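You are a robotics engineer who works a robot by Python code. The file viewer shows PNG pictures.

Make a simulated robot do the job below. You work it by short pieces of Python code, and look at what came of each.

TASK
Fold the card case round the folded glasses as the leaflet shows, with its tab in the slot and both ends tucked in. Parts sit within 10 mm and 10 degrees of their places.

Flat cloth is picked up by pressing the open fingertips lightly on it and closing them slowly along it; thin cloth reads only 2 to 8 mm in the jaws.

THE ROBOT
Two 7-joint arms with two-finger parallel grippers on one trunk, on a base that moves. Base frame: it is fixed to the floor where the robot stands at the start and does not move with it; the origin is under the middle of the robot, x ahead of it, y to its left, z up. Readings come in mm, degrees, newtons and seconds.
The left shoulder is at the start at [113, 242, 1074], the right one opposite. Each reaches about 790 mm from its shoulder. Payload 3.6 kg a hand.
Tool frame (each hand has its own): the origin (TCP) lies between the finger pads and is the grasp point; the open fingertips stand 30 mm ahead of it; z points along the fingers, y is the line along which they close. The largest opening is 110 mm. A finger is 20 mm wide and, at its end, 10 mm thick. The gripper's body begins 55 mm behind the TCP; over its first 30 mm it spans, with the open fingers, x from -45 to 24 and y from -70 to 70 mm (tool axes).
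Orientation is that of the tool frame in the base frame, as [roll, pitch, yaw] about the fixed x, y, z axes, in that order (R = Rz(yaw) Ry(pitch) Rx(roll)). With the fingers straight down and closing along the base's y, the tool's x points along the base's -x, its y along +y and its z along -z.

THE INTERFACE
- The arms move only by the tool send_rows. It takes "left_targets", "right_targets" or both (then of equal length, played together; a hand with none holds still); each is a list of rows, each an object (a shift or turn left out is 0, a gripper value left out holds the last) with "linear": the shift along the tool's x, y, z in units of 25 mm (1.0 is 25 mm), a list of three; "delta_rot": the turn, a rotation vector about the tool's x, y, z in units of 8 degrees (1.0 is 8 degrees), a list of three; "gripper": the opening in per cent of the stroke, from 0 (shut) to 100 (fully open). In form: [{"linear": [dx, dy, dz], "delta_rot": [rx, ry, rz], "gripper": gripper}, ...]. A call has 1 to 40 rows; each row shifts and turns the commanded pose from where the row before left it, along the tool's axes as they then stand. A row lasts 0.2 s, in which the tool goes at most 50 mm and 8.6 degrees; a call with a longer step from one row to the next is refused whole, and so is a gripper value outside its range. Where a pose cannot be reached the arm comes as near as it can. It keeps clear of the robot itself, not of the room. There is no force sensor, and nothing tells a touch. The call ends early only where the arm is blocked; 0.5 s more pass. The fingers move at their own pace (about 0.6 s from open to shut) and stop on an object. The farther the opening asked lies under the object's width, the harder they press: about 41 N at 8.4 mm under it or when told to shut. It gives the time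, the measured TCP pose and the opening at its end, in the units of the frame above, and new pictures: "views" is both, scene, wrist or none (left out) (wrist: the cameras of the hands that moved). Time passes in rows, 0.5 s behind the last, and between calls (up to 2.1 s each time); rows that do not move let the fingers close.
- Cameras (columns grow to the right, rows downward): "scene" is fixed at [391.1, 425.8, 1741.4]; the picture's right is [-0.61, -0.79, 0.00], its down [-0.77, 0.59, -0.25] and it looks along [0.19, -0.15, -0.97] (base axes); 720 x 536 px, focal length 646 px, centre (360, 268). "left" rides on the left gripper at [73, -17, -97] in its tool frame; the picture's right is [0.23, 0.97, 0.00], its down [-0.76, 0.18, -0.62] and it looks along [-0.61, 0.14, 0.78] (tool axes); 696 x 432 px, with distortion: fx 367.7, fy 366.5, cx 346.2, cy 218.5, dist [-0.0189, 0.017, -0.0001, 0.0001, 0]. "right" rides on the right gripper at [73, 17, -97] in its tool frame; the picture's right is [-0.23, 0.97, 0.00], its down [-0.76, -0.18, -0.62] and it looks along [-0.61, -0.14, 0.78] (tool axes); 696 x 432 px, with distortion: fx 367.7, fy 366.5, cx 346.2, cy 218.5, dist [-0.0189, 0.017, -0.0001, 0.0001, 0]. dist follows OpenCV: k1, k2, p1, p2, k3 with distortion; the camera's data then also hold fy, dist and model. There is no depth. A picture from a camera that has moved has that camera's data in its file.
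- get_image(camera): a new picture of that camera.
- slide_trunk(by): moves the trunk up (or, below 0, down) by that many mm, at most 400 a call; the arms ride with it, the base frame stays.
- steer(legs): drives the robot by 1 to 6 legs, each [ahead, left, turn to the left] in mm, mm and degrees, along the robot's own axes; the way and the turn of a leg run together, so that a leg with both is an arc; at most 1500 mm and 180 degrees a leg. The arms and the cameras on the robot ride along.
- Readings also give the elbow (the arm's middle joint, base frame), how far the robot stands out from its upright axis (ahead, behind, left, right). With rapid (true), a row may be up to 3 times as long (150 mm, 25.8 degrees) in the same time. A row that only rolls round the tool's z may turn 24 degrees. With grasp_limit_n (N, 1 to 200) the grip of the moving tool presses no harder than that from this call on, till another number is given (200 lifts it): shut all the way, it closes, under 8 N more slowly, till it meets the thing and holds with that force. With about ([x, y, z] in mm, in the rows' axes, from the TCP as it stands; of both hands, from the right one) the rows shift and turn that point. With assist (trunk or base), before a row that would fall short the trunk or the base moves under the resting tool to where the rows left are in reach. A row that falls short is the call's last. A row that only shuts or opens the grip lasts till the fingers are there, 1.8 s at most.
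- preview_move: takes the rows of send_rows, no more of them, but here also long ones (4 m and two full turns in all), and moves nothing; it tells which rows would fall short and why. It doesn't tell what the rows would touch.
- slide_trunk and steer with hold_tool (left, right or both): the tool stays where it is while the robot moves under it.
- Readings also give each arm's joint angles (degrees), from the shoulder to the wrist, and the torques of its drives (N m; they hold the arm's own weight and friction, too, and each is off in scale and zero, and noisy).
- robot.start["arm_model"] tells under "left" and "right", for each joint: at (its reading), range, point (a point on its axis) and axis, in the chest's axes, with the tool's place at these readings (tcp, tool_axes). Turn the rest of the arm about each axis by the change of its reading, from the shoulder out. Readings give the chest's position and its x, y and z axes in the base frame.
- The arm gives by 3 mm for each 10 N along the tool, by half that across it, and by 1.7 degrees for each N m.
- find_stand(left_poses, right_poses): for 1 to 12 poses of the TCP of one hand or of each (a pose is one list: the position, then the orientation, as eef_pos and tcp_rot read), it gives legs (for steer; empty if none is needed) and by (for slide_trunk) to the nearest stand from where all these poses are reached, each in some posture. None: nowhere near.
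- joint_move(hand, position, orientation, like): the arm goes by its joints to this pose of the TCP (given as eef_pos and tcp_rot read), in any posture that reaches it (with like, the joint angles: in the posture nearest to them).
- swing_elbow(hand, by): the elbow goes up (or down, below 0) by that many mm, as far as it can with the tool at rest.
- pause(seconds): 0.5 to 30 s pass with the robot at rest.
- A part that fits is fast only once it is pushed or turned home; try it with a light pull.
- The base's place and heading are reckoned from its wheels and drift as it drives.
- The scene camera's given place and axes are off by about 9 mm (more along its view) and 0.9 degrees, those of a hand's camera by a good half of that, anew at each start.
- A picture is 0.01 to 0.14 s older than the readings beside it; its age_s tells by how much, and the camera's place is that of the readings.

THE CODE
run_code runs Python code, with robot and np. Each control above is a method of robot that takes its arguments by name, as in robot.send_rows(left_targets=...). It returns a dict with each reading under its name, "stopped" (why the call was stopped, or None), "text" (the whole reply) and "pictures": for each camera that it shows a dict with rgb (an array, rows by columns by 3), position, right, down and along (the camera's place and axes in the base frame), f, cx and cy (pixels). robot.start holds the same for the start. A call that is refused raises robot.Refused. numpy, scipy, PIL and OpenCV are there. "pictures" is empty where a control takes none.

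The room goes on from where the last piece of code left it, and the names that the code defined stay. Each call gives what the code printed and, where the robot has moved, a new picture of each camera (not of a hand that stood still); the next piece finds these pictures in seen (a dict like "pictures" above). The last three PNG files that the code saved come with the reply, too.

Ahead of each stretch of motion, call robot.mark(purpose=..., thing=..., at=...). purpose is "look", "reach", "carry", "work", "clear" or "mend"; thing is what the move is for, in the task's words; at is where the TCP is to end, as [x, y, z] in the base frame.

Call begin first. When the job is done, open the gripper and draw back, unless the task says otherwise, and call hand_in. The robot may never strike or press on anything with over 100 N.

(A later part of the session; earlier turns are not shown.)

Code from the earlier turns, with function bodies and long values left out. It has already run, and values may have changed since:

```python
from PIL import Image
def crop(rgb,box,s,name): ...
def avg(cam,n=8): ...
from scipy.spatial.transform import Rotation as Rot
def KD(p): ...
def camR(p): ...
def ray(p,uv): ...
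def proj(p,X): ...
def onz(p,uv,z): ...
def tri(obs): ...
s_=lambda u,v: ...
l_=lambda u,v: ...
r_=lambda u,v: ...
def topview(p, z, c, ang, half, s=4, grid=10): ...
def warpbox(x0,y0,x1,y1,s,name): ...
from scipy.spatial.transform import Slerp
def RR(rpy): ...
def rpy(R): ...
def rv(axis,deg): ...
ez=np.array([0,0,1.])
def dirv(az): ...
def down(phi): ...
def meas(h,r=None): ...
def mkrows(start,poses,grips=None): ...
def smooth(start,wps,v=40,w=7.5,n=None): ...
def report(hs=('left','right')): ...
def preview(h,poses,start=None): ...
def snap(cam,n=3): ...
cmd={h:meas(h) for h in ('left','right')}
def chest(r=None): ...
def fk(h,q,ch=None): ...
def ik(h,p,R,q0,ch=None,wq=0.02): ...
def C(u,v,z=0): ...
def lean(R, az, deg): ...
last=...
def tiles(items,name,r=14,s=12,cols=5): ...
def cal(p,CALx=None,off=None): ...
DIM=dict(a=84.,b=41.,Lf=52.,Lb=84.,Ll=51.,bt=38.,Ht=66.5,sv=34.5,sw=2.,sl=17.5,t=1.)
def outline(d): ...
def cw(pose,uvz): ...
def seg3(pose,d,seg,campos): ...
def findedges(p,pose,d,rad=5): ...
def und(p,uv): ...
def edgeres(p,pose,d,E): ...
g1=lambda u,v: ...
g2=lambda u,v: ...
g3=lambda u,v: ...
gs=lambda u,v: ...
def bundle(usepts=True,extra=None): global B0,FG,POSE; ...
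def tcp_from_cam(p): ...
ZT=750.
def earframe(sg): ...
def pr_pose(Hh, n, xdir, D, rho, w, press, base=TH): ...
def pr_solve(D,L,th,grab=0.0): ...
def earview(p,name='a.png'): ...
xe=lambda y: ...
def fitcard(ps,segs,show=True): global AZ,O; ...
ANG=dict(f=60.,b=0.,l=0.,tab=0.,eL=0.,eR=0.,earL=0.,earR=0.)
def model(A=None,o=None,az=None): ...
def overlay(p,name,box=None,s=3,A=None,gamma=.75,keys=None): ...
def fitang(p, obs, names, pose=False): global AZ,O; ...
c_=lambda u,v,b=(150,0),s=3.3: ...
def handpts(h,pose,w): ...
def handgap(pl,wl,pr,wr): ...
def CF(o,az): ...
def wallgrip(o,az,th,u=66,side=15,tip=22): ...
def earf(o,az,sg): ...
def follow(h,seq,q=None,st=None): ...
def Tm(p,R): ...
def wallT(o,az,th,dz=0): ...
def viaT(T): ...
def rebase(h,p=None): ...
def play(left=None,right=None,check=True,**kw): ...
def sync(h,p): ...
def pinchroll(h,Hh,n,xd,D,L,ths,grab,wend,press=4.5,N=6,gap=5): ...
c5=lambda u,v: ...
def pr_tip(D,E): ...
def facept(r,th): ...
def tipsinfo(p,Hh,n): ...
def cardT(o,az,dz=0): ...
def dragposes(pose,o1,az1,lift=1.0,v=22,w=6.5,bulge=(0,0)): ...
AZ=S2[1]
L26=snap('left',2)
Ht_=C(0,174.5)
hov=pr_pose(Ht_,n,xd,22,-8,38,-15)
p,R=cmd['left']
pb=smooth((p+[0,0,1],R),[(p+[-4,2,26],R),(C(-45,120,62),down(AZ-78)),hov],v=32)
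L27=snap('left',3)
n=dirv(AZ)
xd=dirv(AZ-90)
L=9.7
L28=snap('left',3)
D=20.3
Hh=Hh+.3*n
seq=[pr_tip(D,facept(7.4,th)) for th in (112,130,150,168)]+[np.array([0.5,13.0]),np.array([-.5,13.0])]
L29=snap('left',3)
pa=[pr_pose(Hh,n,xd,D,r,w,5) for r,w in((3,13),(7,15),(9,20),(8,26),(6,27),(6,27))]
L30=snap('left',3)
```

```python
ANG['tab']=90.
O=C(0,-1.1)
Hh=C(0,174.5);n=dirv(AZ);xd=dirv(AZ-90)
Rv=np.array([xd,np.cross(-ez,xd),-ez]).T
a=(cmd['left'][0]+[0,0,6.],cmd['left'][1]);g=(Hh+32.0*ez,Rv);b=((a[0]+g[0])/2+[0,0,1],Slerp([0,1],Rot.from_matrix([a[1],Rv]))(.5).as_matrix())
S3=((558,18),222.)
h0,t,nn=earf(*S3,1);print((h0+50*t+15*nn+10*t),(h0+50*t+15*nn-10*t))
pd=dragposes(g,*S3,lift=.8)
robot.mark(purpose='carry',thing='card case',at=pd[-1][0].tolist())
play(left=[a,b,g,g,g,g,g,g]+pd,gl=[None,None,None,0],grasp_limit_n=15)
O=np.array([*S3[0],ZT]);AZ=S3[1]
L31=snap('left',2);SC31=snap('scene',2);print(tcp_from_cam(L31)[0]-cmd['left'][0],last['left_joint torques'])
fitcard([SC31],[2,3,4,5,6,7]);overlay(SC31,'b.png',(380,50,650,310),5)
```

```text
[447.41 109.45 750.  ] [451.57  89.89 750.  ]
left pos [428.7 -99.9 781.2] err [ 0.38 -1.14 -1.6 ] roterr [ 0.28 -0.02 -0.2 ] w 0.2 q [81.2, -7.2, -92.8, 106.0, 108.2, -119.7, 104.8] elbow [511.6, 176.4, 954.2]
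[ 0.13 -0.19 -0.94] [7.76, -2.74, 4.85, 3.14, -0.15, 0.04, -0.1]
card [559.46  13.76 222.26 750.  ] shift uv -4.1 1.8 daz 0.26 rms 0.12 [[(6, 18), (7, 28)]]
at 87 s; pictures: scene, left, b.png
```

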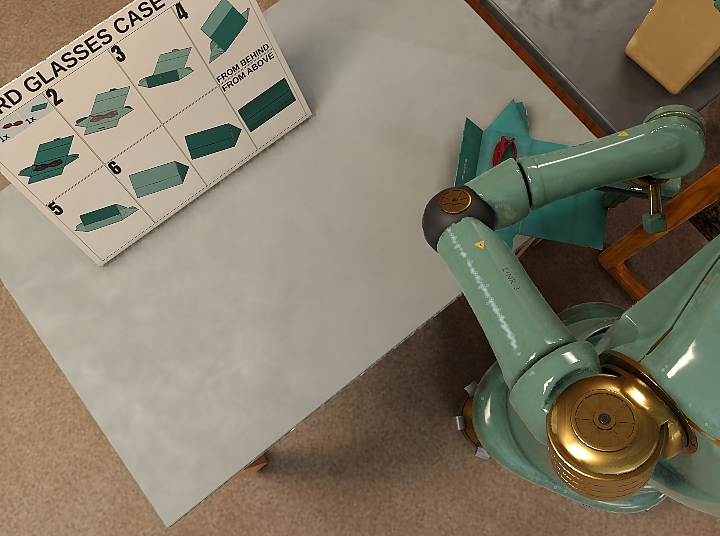

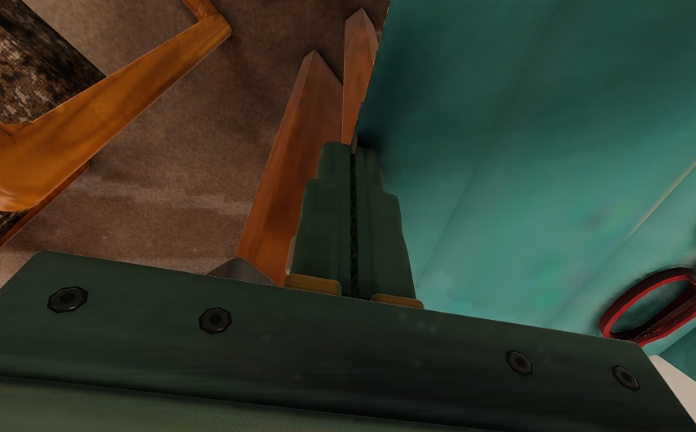

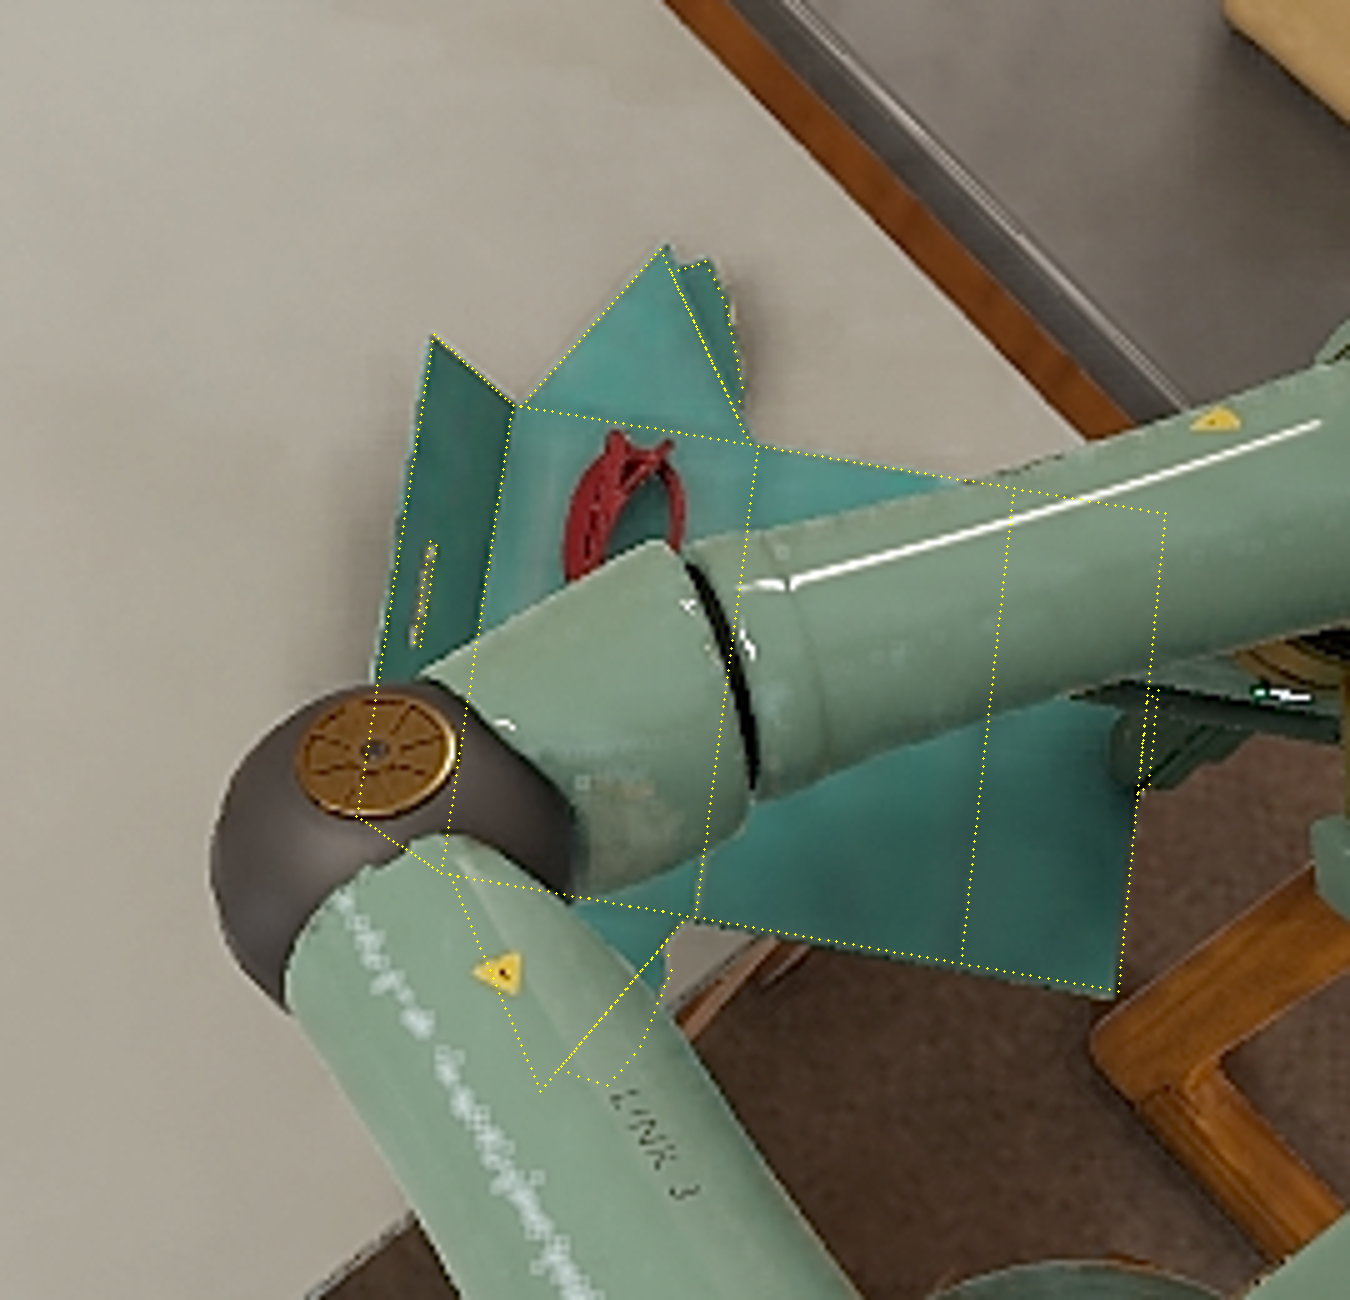

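```python
O=C(2,-1)
sync('left',L31)
h0,t,n=earf(O,AZ,1);Hh=h0+50.5*t;xd=t
hov=pr_pose(Hh,n,xd,22,-8,42,-15)
p,R=cmd['left']
robot.mark(purpose='reach',thing='right ear of the card case',at=hov[0].tolist())
pb=smooth((p+[0,0,1],R),[(p+[1,3,22],R),(C(85,80,58),down(112)),hov],v=32)
play(left=[(p,R),(p+[0,0,1],R)]+pb,gl=[16,None,None,None,None,42],grasp_limit_n=30)
L32=snap('left',3);print(tcp_from_cam(L32)[0]-cmd['left'][0],last['left_joint torques'])
overlay(L32,'a.png',(150,0,620,330),3.3)
```

```text
left pos [461.  102.5 794.2] err [-0.63  2.37  1.21] roterr [-0.    0.   -0.06] w 42.0 q [78.4, 31.2, -87.7, 139.1, 105.4, -129.3, 72.6] elbow [486.2, 380.0, 949.7]
[0.86 2.   2.22] [8.1, -0.01, 3.86, 3.19, -0.09, -0.12, -0.07]
at 90 s; pictures: scene, left, a.png
```

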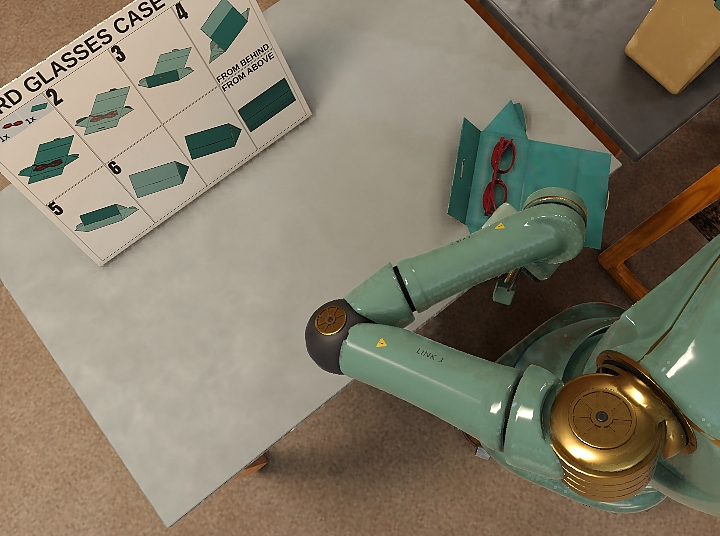

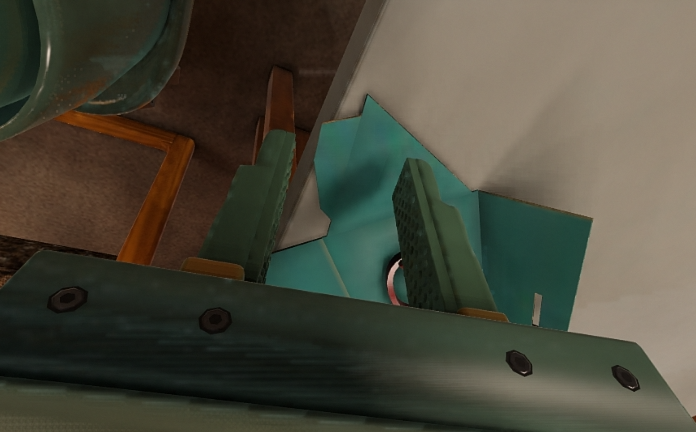

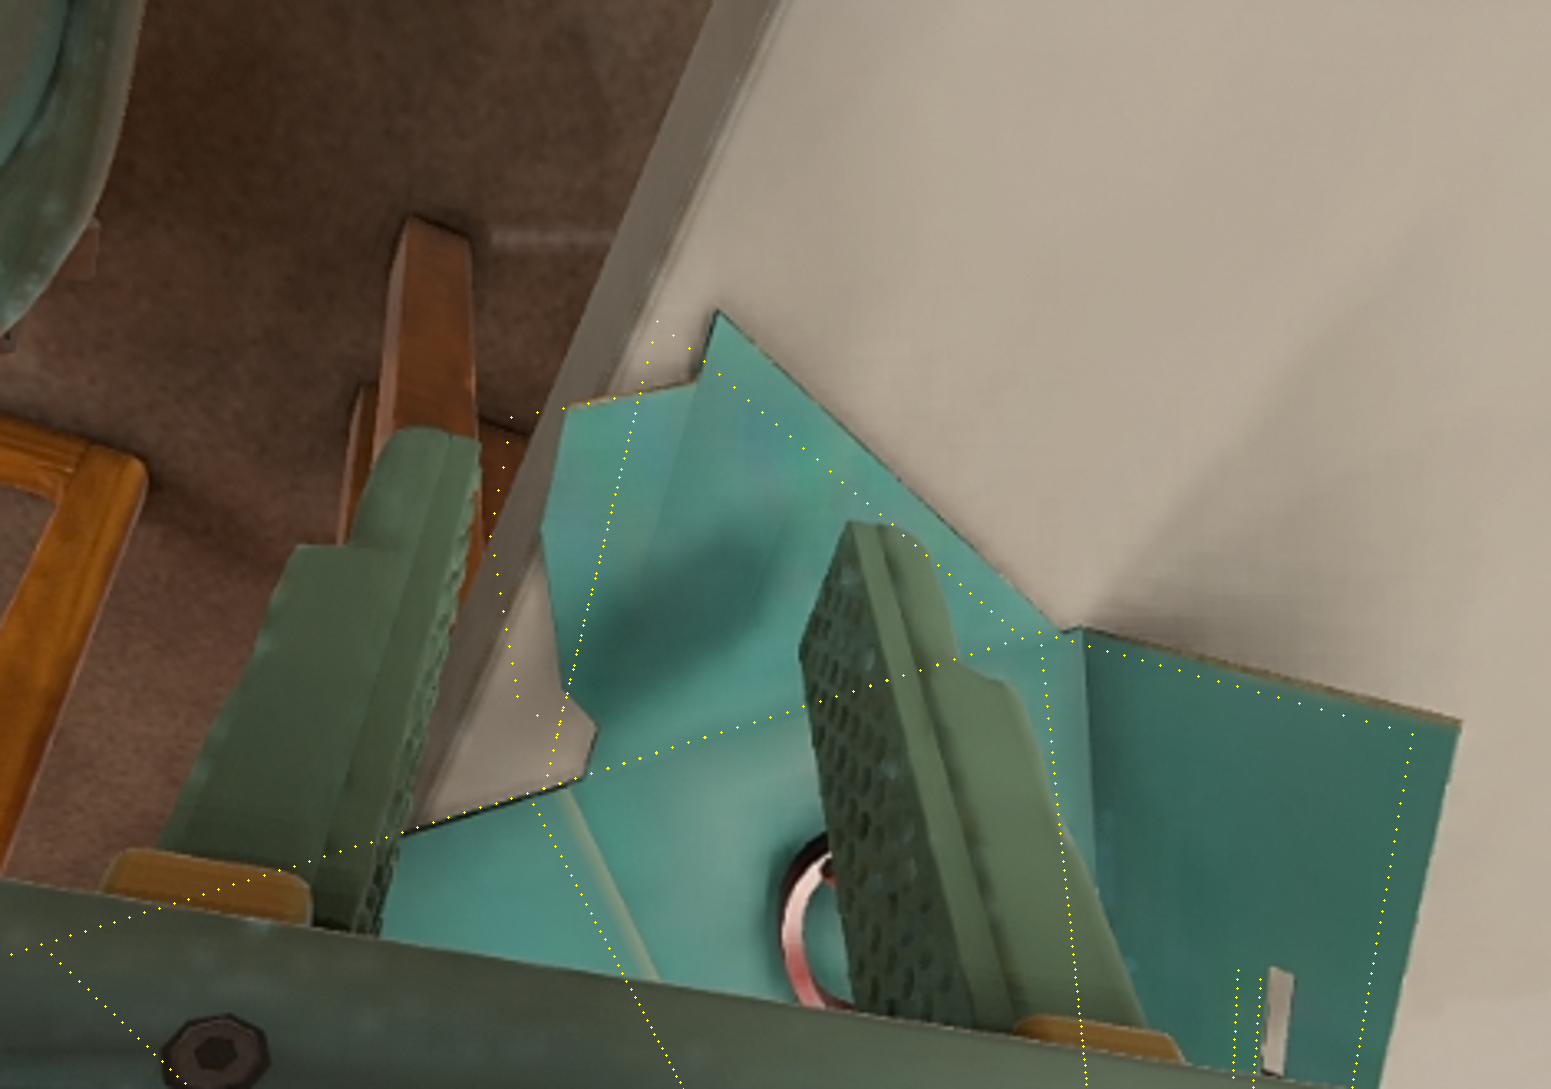

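```python
fitang(L32,[(L32,'triR',1,c_(718,310)),(L32,'triR',2,c_(582,777)),(L32,'triR',0,c_(1062,632)),(L32,'earR',3,c_(566,406)),(L32,'earR',2,c_(541,528)),(L32,'earR',4,c_(696,381)),(L32,'front',2,c_(1461,722))],['f'],pose=True)
h0,t,n=earf(O,AZ,1);Hh=h0+50.5*t;xd=t
print(Hh+15*n+10*t,Hh+15*n-10*t,xe(100),onz(cal(L32),c_(615,385),ZT),onz(cal(L32),c_(430,790),ZT))
overlay(L32,'a.png',(150,0,620,330),3.3)
```

```text
{'f': 48.3} pose [563.23  18.49 750.  ] 221.51 res [-0.6  0.   0.   0.6  0.2  0.5  0.2 -0.3 -0.2 -1.1 -0.2  0.5  0.9  0.5  0.1  0.1 -0. ]
[453.33 111.38 750.  ] [457.32  91.78 750.  ] 456.6 [458.24 115.89 750.  ] [459.01  44.92 750.  ]
at 90 s; pictures: a.png
```

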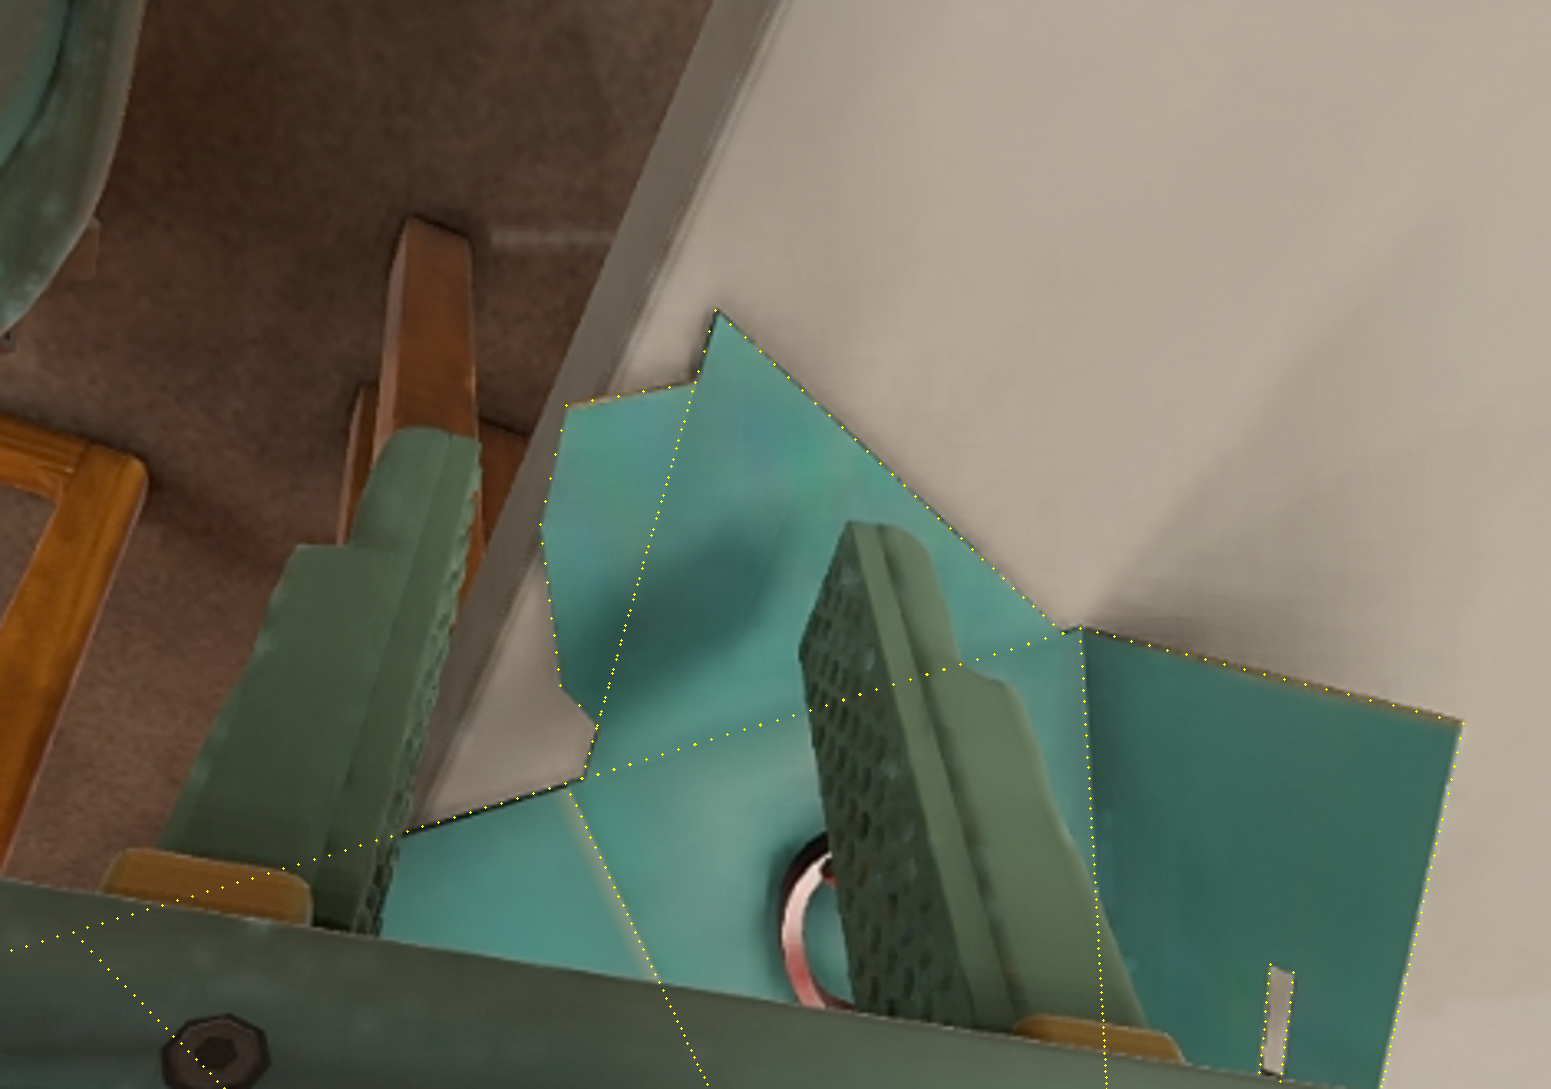

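```python
sync('left',L32)
D=21;L=15;grab=4.5;press=5
r0,w0=pr_solve(D,L,0,grab)
a=pr_pose(Hh,n,xd,D,r0,w0+6,-7);b=pr_pose(Hh,n,xd,D,r0,w0+6,-1);c=pr_pose(Hh,n,xd,D,r0,w0+6,press)
H2=Hh+7*n;c1=pr_pose(Hh+3.5*n,n,xd,D,r0,w0+4,press);c2=pr_pose(H2,n,xd,D,r0,w0,press)
pa=[a,b,c,c,c1,c2,c2,c2,c2]+[pr_pose(H2,n,xd,D,*pr_solve(D,L,th,grab),press) for th in (5,14,28,44,60,76,90,100)]
robot.mark(purpose='work',thing='right ear of the card case',at=pa[-1][0].tolist())
play(left=pa,gl=[None]*4+[21],grasp_limit_n=6)
O=O+7*n;Hh=H2
L33=snap('left',3);print(tcp_from_cam(L33)[0]-cmd['left'][0],last['left_joint torques'],tipsinfo(L33,Hh,n))
overlay(L33,'a.png',(220,20,520,280),5,A=dict(earR=100))
```

```text
left pos [485.1 104.9 785.3] err [ 1.33 -2.47  4.52] roterr [ 0.08 -0.37  0.09] w 22.0 q [73.8, 34.4, -76.5, 119.3, 125.0, -119.2, 44.4] elbow [473.7, 395.7, 937.1]
[ 0.85 -1.79  4.09] [5.76, 1.19, 1.77, 0.99, -0.44, -0.03, -0.06] [array([-1.2, 10.2]), array([-21.96,   2.92])]
at 94 s; pictures: scene, left, a.png
```

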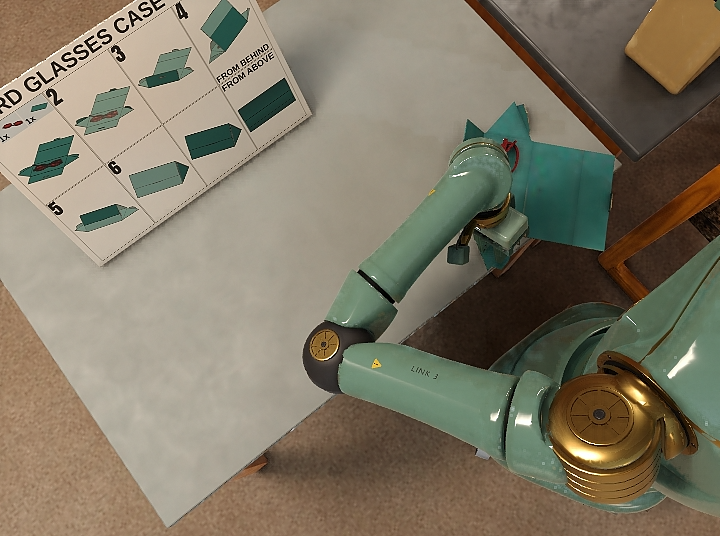

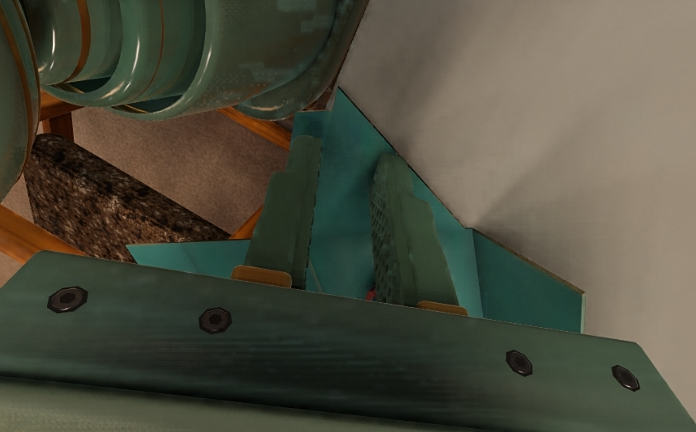

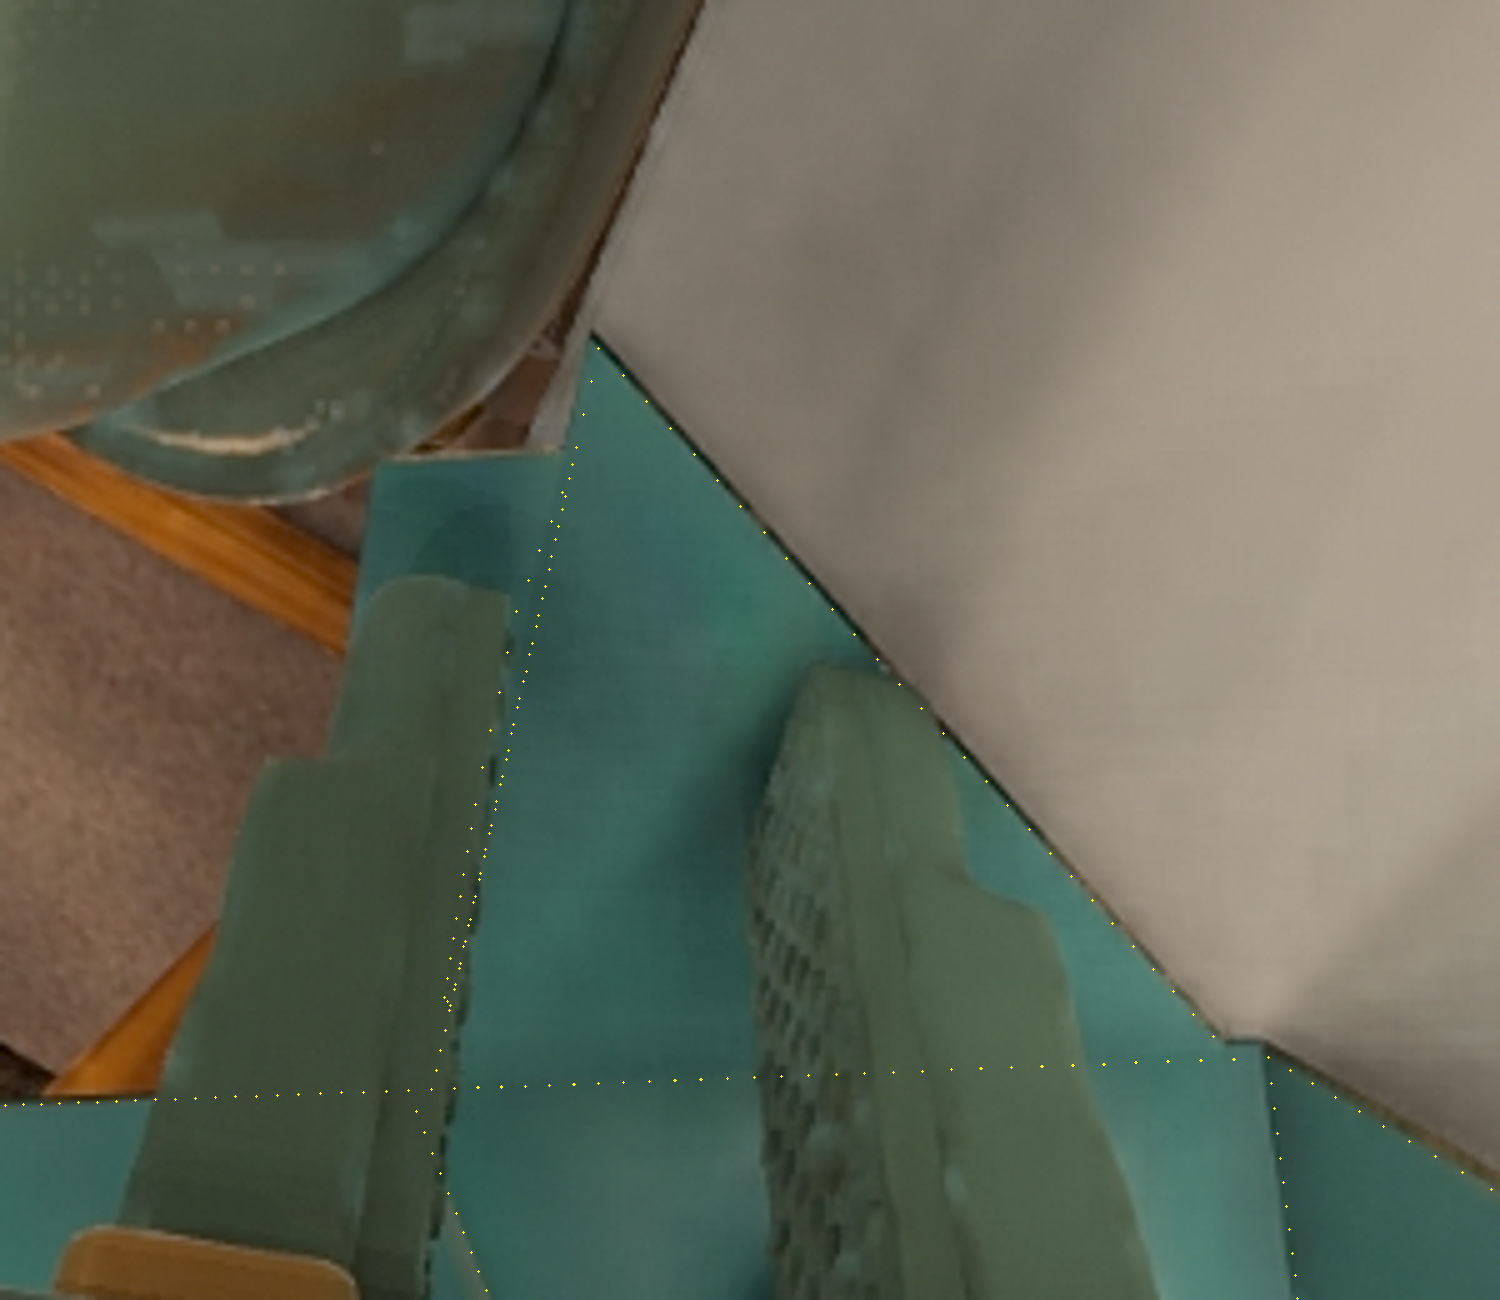

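```python
c5b=lambda u,v:c_(u,v,(220,20),5)
fitang(L33,[(L33,'triR',1,c5b(593,333)),(L33,'triR',0,c5b(1228,1042)),(L33,'earR',3,c5b(378,462)),(L33,'earR',4,c5b(563,452))],['earR'],pose=True)
h0,t,n=earf(O,AZ,1);Hn=h0+50.5*t;print((Hn-Hh)@n,(Hn-Hh)@t,Hn+15*n-10*t)
grab=5.5;r0,w0=pr_solve(D,L,0,grab)
robot.mark(purpose='mend',thing='right ear of the card case',at=pr_pose(Hh,n,xd,D,r0,w0,0)[0].tolist())
pa=[pr_pose(Hh,n,xd,D,r,w,pz) for r,w,pz in((17,24,2),(16,32,-1),(12,41,-2),(5,41,-2),(-3,41,-2),(r0,41,-1),(r0,41,4),(r0,41,5),(r0,w0,5),(r0,w0,5),(r0,w0,5),(r0,w0,5))]
play(left=pa[:8],gl=[None,41],grasp_limit_n=30,quiet=True)
play(left=pa[8:],gl=[21],grasp_limit_n=7)
L34=snap('left',3);print(tcp_from_cam(L34)[0]-cmd['left'][0],last['left_joint torques'],tipsinfo(L34,Hn,n))
overlay(L34,'a.png',(220,20,520,280),5)
```

```text
{'earR': 2.6} pose [555.87  18.17 750.  ] 221.79 res [-0.6  0.2  0.6  0.7 -0.4 -0.5  0.3 -0.2 -0.   0.   0. ]
0.7853838065899251 0.7907052420920778 [449.6   90.94 750.  ]
left pos [461.4 100.2 776.8] err [ 0.25 -2.56  4.42] roterr [ 0.17 -0.99 -0.11] w 33.4 q [75.3, 30.5, -90.5, 138.9, 97.9, -130.9, 73.2] elbow [477.7, 374.6, 933.8]
[ 1.08 -1.02  3.8 ] [4.5, 0.23, 0.25, 1.25, 0.53, 0.79, -0.09] [array([10.65, -6.59]), array([-22.05,   0.22])]
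at 97 s; pictures: scene, left, a.png
```

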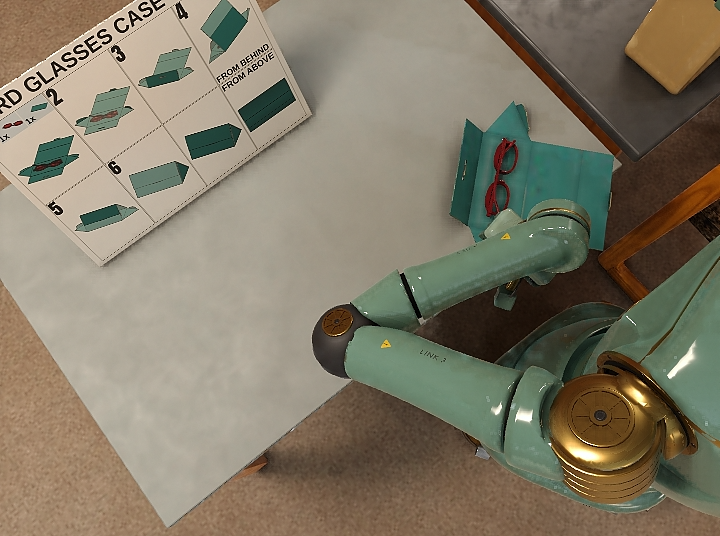

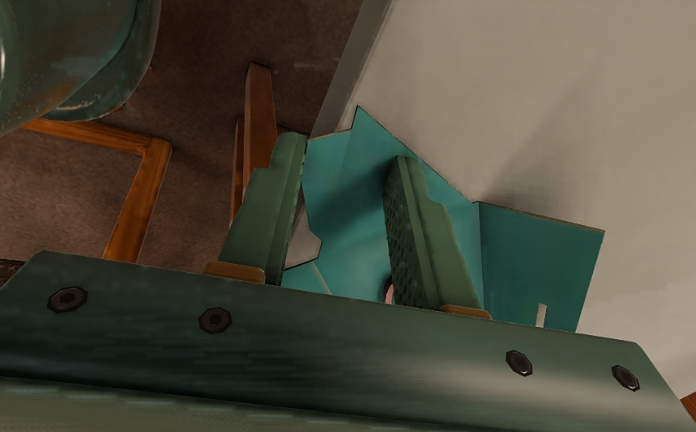

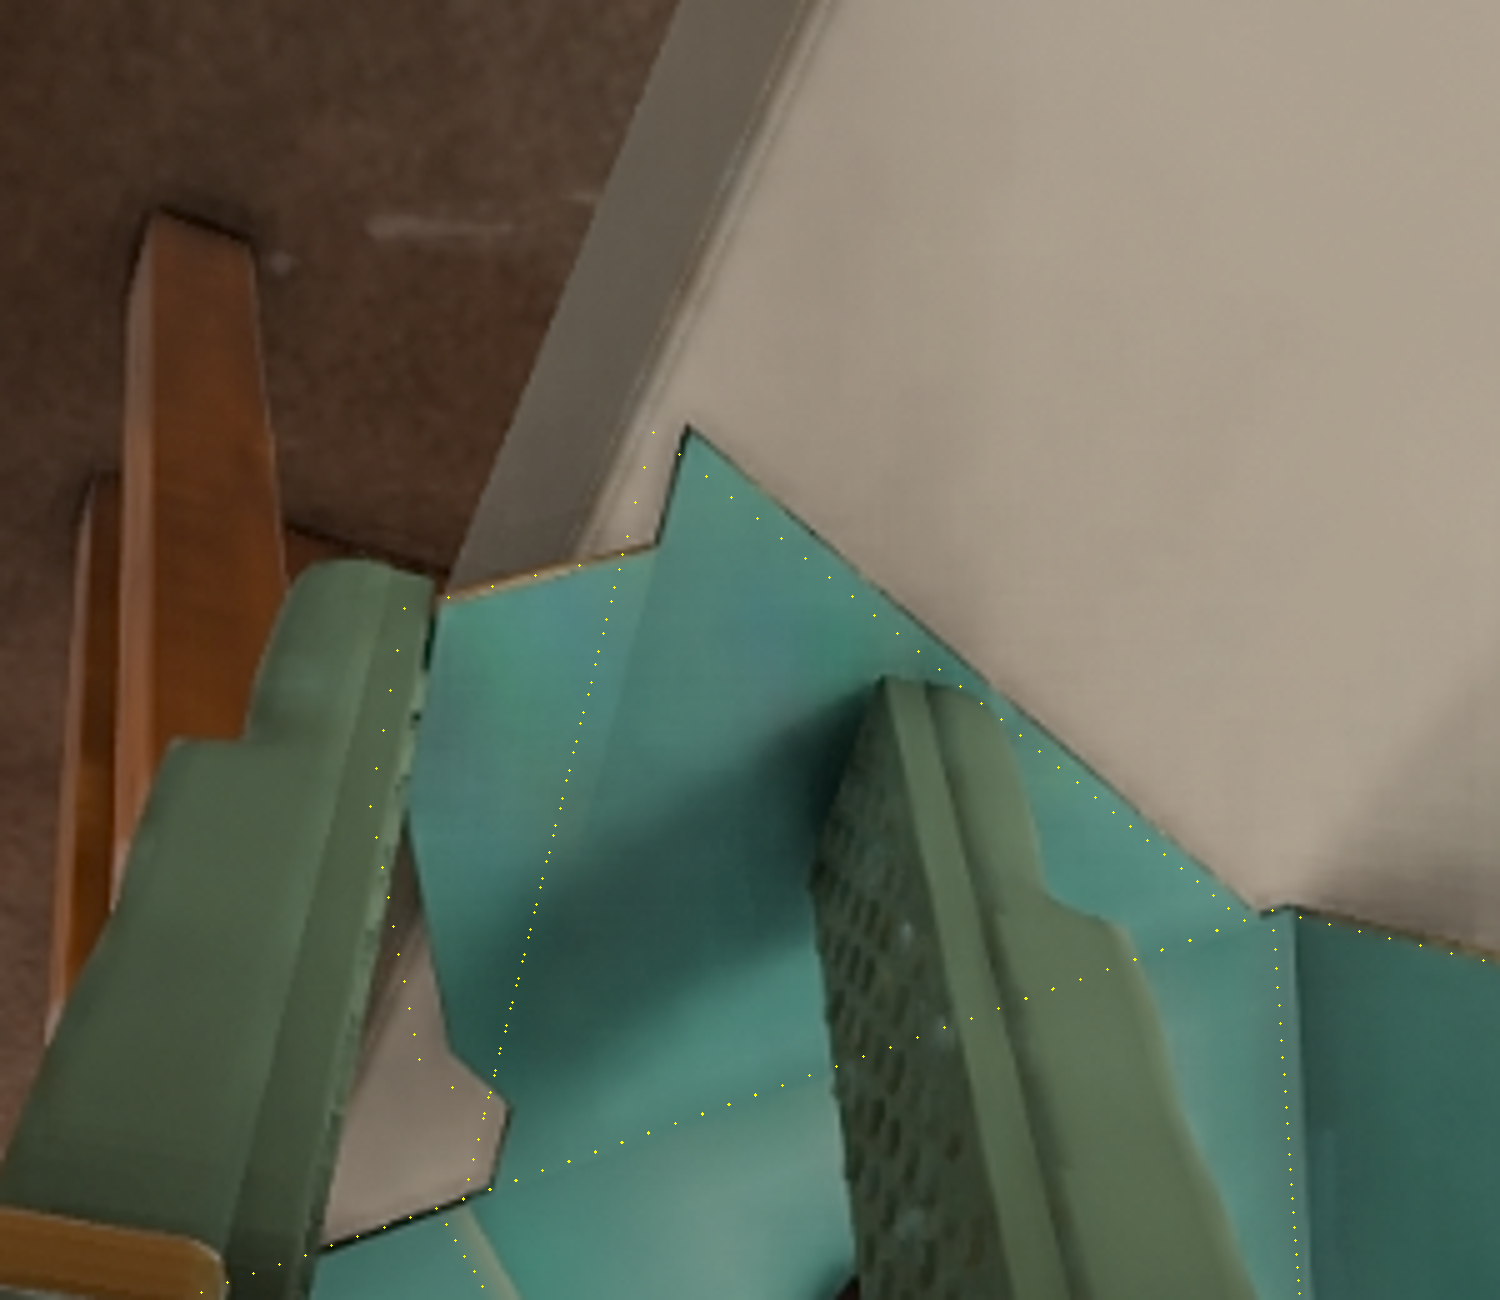

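```python
Hh=Hh-1.7*n;D=19.3
pa=[pr_pose(Hh,n,xd,D,*pr_solve(D,L,th,5),5) for th in (4,11,22,36,52,68,84,96,100)]
robot.mark(purpose='work',thing='right ear of the card case',at=pa[-1][0].tolist())
play(left=pa)
L35=snap('left',3);print(tcp_from_cam(L35)[0]-cmd['left'][0],last['left_joint torques'],tipsinfo(L35,Hh,n))
overlay(L35,'a.png',(220,20,520,280),5,A=dict(earR=100))
```

```text
left pos [483.8 104.6 784.9] err [-0.76 -3.05  4.37] roterr [ 0.15 -0.5  -0.32] w 19.9 q [74.6, 34.6, -77.6, 119.6, 124.8, -118.2, 43.8] elbow [473.2, 395.0, 941.0]
[-1.76 -2.07  4.28] [6.57, 1.61, 1.35, 0.19, -0.75, -0.64, -0.03] [array([1.25, 9.75]), array([-17.54,   3.2 ])]
at 99 s; pictures: scene, left, a.png
```

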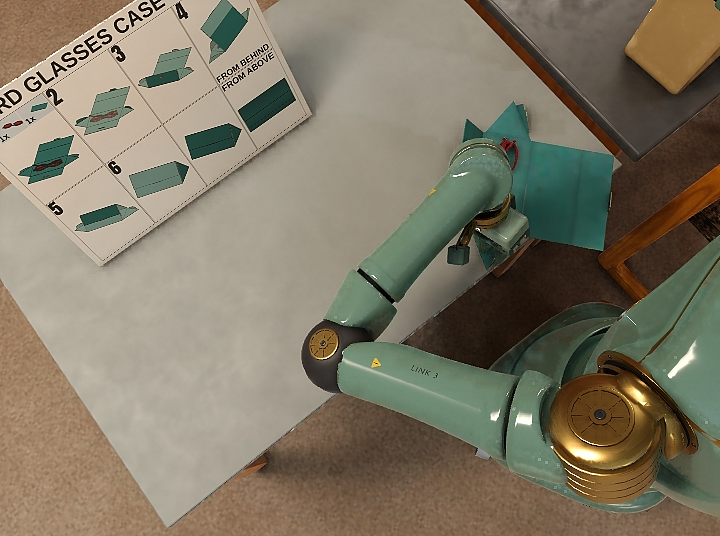

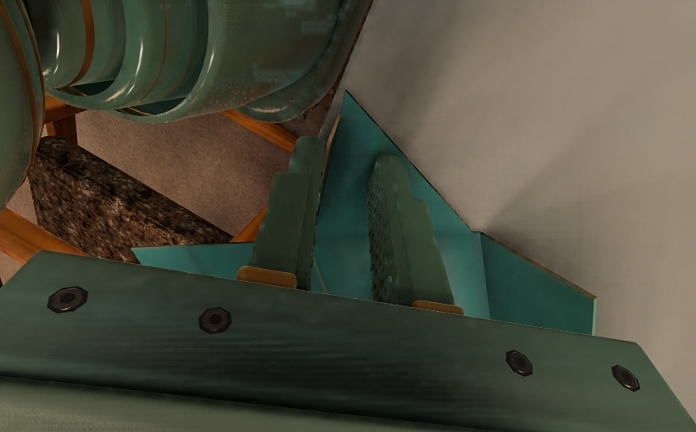

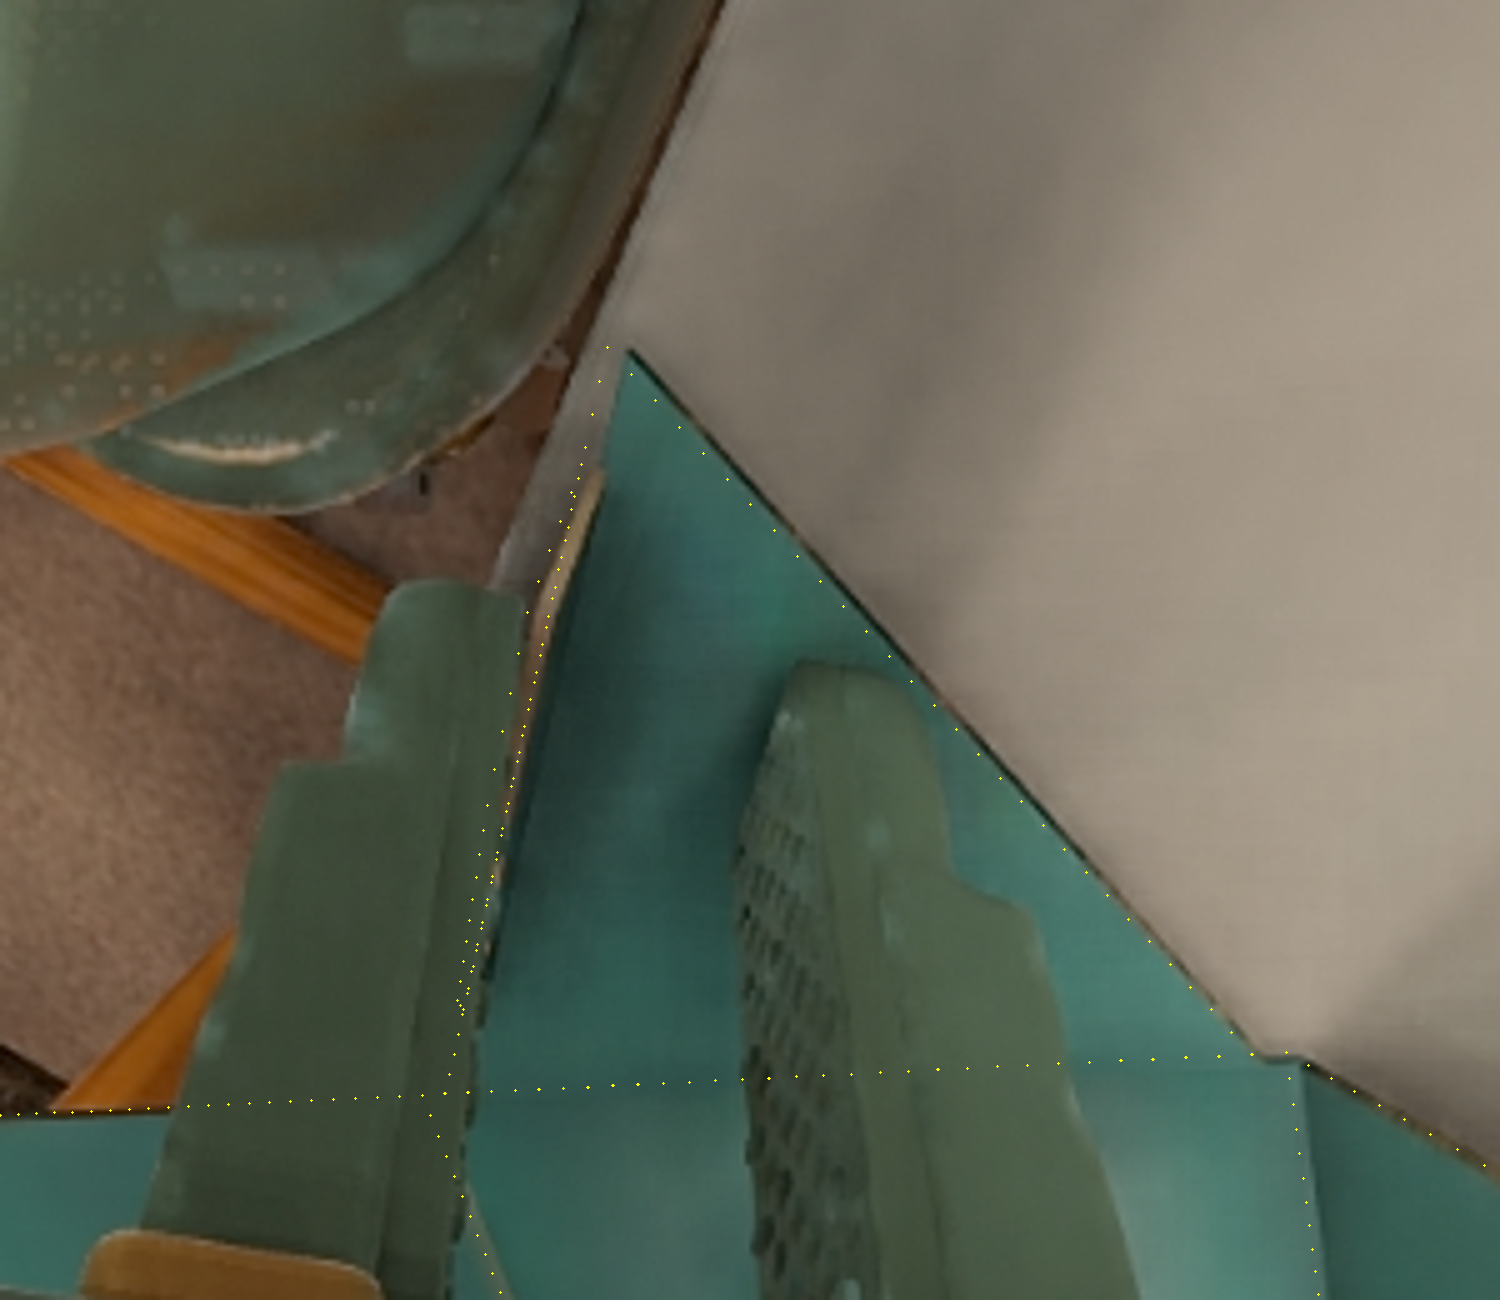

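```python
fitang(L35,[(L35,'triR',1,c5b(630,350)),(L35,'triR',0,c5b(1268,1057)),(L35,'earR',3,c5b(548,605)),(L35,'earR',4,c5b(601,470))],['earR'],pose=True)
def Bpose(o,az,u,Pb,Pf):
    # back and front pad tip edges given as (v,z); camera on the +u side
    c=CF(o,az);a=c(u,*Pb);b=c(u,*Pf);w=np.linalg.norm(a-b);y=(b-a)/w;x=dirv(az-90);z=np.cross(x,y)
    return ((a+b)/2-30*z,np.array([x,y,z]).T),w
def Bl(o,az,u,Pb,leanb,w):
    r=np.radians(leanb);return Bpose(o,az,u,Pb,(Pb[0]-w*np.cos(r),Pb[1]+w*np.sin(r)))[0]
for o,az in (((620,40),180),((620,30),195),((650,30),180)):
    seq=[Bl(o,az,-10,(150,90),10,60),Bl(o,az,-10,(138,15),38,60),Bl(o,az,-10,(100,55),35,70),Bl(o,az,-10,(60,70),30,70),Bl(o,az,-10,(12,52),25,60),Bl(o,az,-10,(12,52),-10,28)]
    print(o,az,seq[1][1][:,2]);follow('right',seq);preview('right',seq)
```

```text
{'earR': -62.3} pose [563.32  20.55 750.  ] 224.87 res [ -4.    9.1   3.9   1.7   2.1 -20.5  -2.    8.2   0.2   0.1   0.1]
(620, 40) 180 [ 0.62 -0.   -0.79]
right [494.  30. 875.] [ 108.    6.  -95.  119. -133.  107.  -10.] 0.0 [ 547. -245. 1090.]
right [487.  30. 807.] [ 122.  -16. -123.  126. -152.   98.   30.] 0.0 [ 519. -132. 1145.]
right [531.  30. 850.] [ 125.   -5. -117.  123. -145.   94.   17.] 0.0 [ 529. -186. 1167.]
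right [575.  30. 863.] [ 124.    1. -114.  116. -137.   87.    5.] 0.0 [ 533. -219. 1165.]
right [623.  30. 842.] [ 119.    3. -115.  104. -131.   81.   -6.] 0.0 [ 541. -231. 1139.]
right [627.  30. 829.] [ 109.    2. -107.   76. -100.   93.  -48.] 0.0 [ 547. -227. 1088.]
right hand would fall short: row 1, 2, 3, 4, 5, 6 (row 1: the arm would meet the other arm; short by 11.0 mm and 3.0 degrees; another posture of the arm reaches the last pose; with assist the robot looks for a place from which the rows are in reach)
(620, 30) 195 [ 0.59  0.16 -0.79]
right [501. -12. 875.] [ 108.   16.  -95.  126. -133.  104.  -26.] 0.0 [ 542. -300. 1088.]
right [494. -14. 807.] [ 129.  -10. -133.  137. -163.   84.   35.] 0.1 [ 519. -165. 1181.]
right [537.  -3. 850.] [ 137.   -2. -129.  132. -147.   70.   25.] 0.0 [ 507. -205. 1224.]
right [579.   9. 863.] [ 137.    2. -127.  122. -131.   61.    9.] 0.0 [ 509. -227. 1225.]
right [625.  21. 842.] [ 130.    2. -127.  108. -120.   57.   -7.] 0.0 [ 525. -227. 1192.]
right [629.  22. 829.] [ 117.   -1. -119.   76.  -85.   85.  -63.] 0.0 [ 541. -209. 1127.]
right hand would fall short: row 2, 5, 6 (row 2: the arm would meet the robot's body; short by 15.0 mm and 7.0 degrees; another posture of the arm reaches the last pose; with assist the robot looks for a place from which the rows are in reach)
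(650, 30) 180 [ 0.62 -0.   -0.79]
right [524.  20. 875.] [ 108.    9.  -95.  116. -133.  106.  -16.] 0.0 [ 547. -263. 1088.]
right [517.  20. 807.] [ 124.  -12. -126.  124. -151.   92.   29.] 0.0 [ 524. -152. 1154.]
right [561.  20. 850.] [ 127.   -3. -120.  121. -143.   87.   16.] 0.0 [ 528. -201. 1176.]
right [605.  20. 863.] [ 126.    2. -118.  112. -133.   81.    3.] 0.0 [ 531. -229. 1174.]
right [653.  20. 842.] [ 121.    4. -118.  100. -127.   75.   -9.] 0.0 [ 539. -236. 1146.]
right [657.  20. 829.] [ 110.    1. -110.   68.  -96.   93.  -55.] 0.0 [ 546. -219. 1093.]
right hand would fall short: row 1, 2, 3, 4, 5, 6 (row 1: the arm would meet the other arm; short by 19.0 mm and 5.0 degrees; another posture of the arm reaches the last pose; with assist the robot looks for a place from which the rows are in reach)
at 99 s; pictures: scene
```

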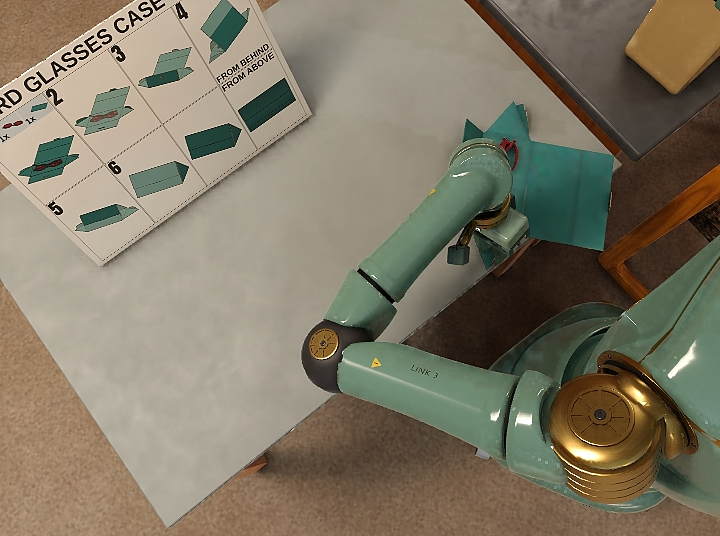

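```python
O=np.array([557,18.3,ZT]);AZ=221.8;ANG['earR']=95.
fitang(L35,[(L35,'triR',1,c5b(630,350)),(L35,'triR',0,c5b(1268,1057)),(L35,'earR',3,c5b(548,605)),(L35,'earR',4,c5b(601,470))],['earR'],pose=True)
h0,t,n=earf(O,AZ,1);Hh=h0+50.5*t;xd=t
off=np.array([-1.0,-2.3,0])   # measured minus commanded, sideways
Rv=np.array([xd,np.cross(-ez,xd),-ez]).T
g=(Hh+32.8*ez-off,Rv);p,R=cmd['left'];sl=Slerp([0,1],Rot.from_matrix([R,Rv]))
a=(p+[0,0,6.],R);b=(p+(g[0]-p)*.4+[0,0,4.5],sl(.4).as_matrix());b2=(p+(g[0]-p)*.8+[0,0,1.8],sl(.8).as_matrix())
S4=((619,35),180.)
pd=dragposes(g,*S4,lift=.8)
robot.mark(purpose='carry',thing='card case',at=pd[-1][0].tolist())
play(left=[a,b,b2,g,g,g,g,g]+pd,gl=[None,None,None,0],grasp_limit_n=15)
O=np.array([*S4[0],ZT]);AZ=S4[1]
L36=snap('left',2);SC36=snap('scene',2);print(tcp_from_cam(L36)[0]-cmd['left'][0],last['left_joint torques'])
fitcard([SC36],[2,3,4,5,6,7]);overlay(SC36,'b.png',(350,60,620,320),5)
```

```text
{'earR': 99.3} pose [556.74  18.5  750.  ] 221.47 res [-0.2 -0.6  0.3  0.4 -0.4  1.4  0.2 -1.1 -0.   0.  -0. ]
left pos [608.6 158.5 781.7] err [ 0.08 -3.8  -1.9 ] roterr [ 0.12 -0.19  0.1 ] w 0.3 q [70.4, 35.9, -65.5, 108.8, 108.4, -125.5, -11.5] elbow [462.1, 405.4, 931.5]
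[ 0.55 -2.3   0.11] [9.92, 1.35, 4.96, 3.58, -0.1, -0.08, -0.06]
card [621.8   32.56 180.32 750.  ] shift uv -2.4 -2.8 daz 0.32 rms 0.3 [[(3, 26), (6, 47), (7, 28)]]
at 104 s; pictures: scene, left, b.png
```

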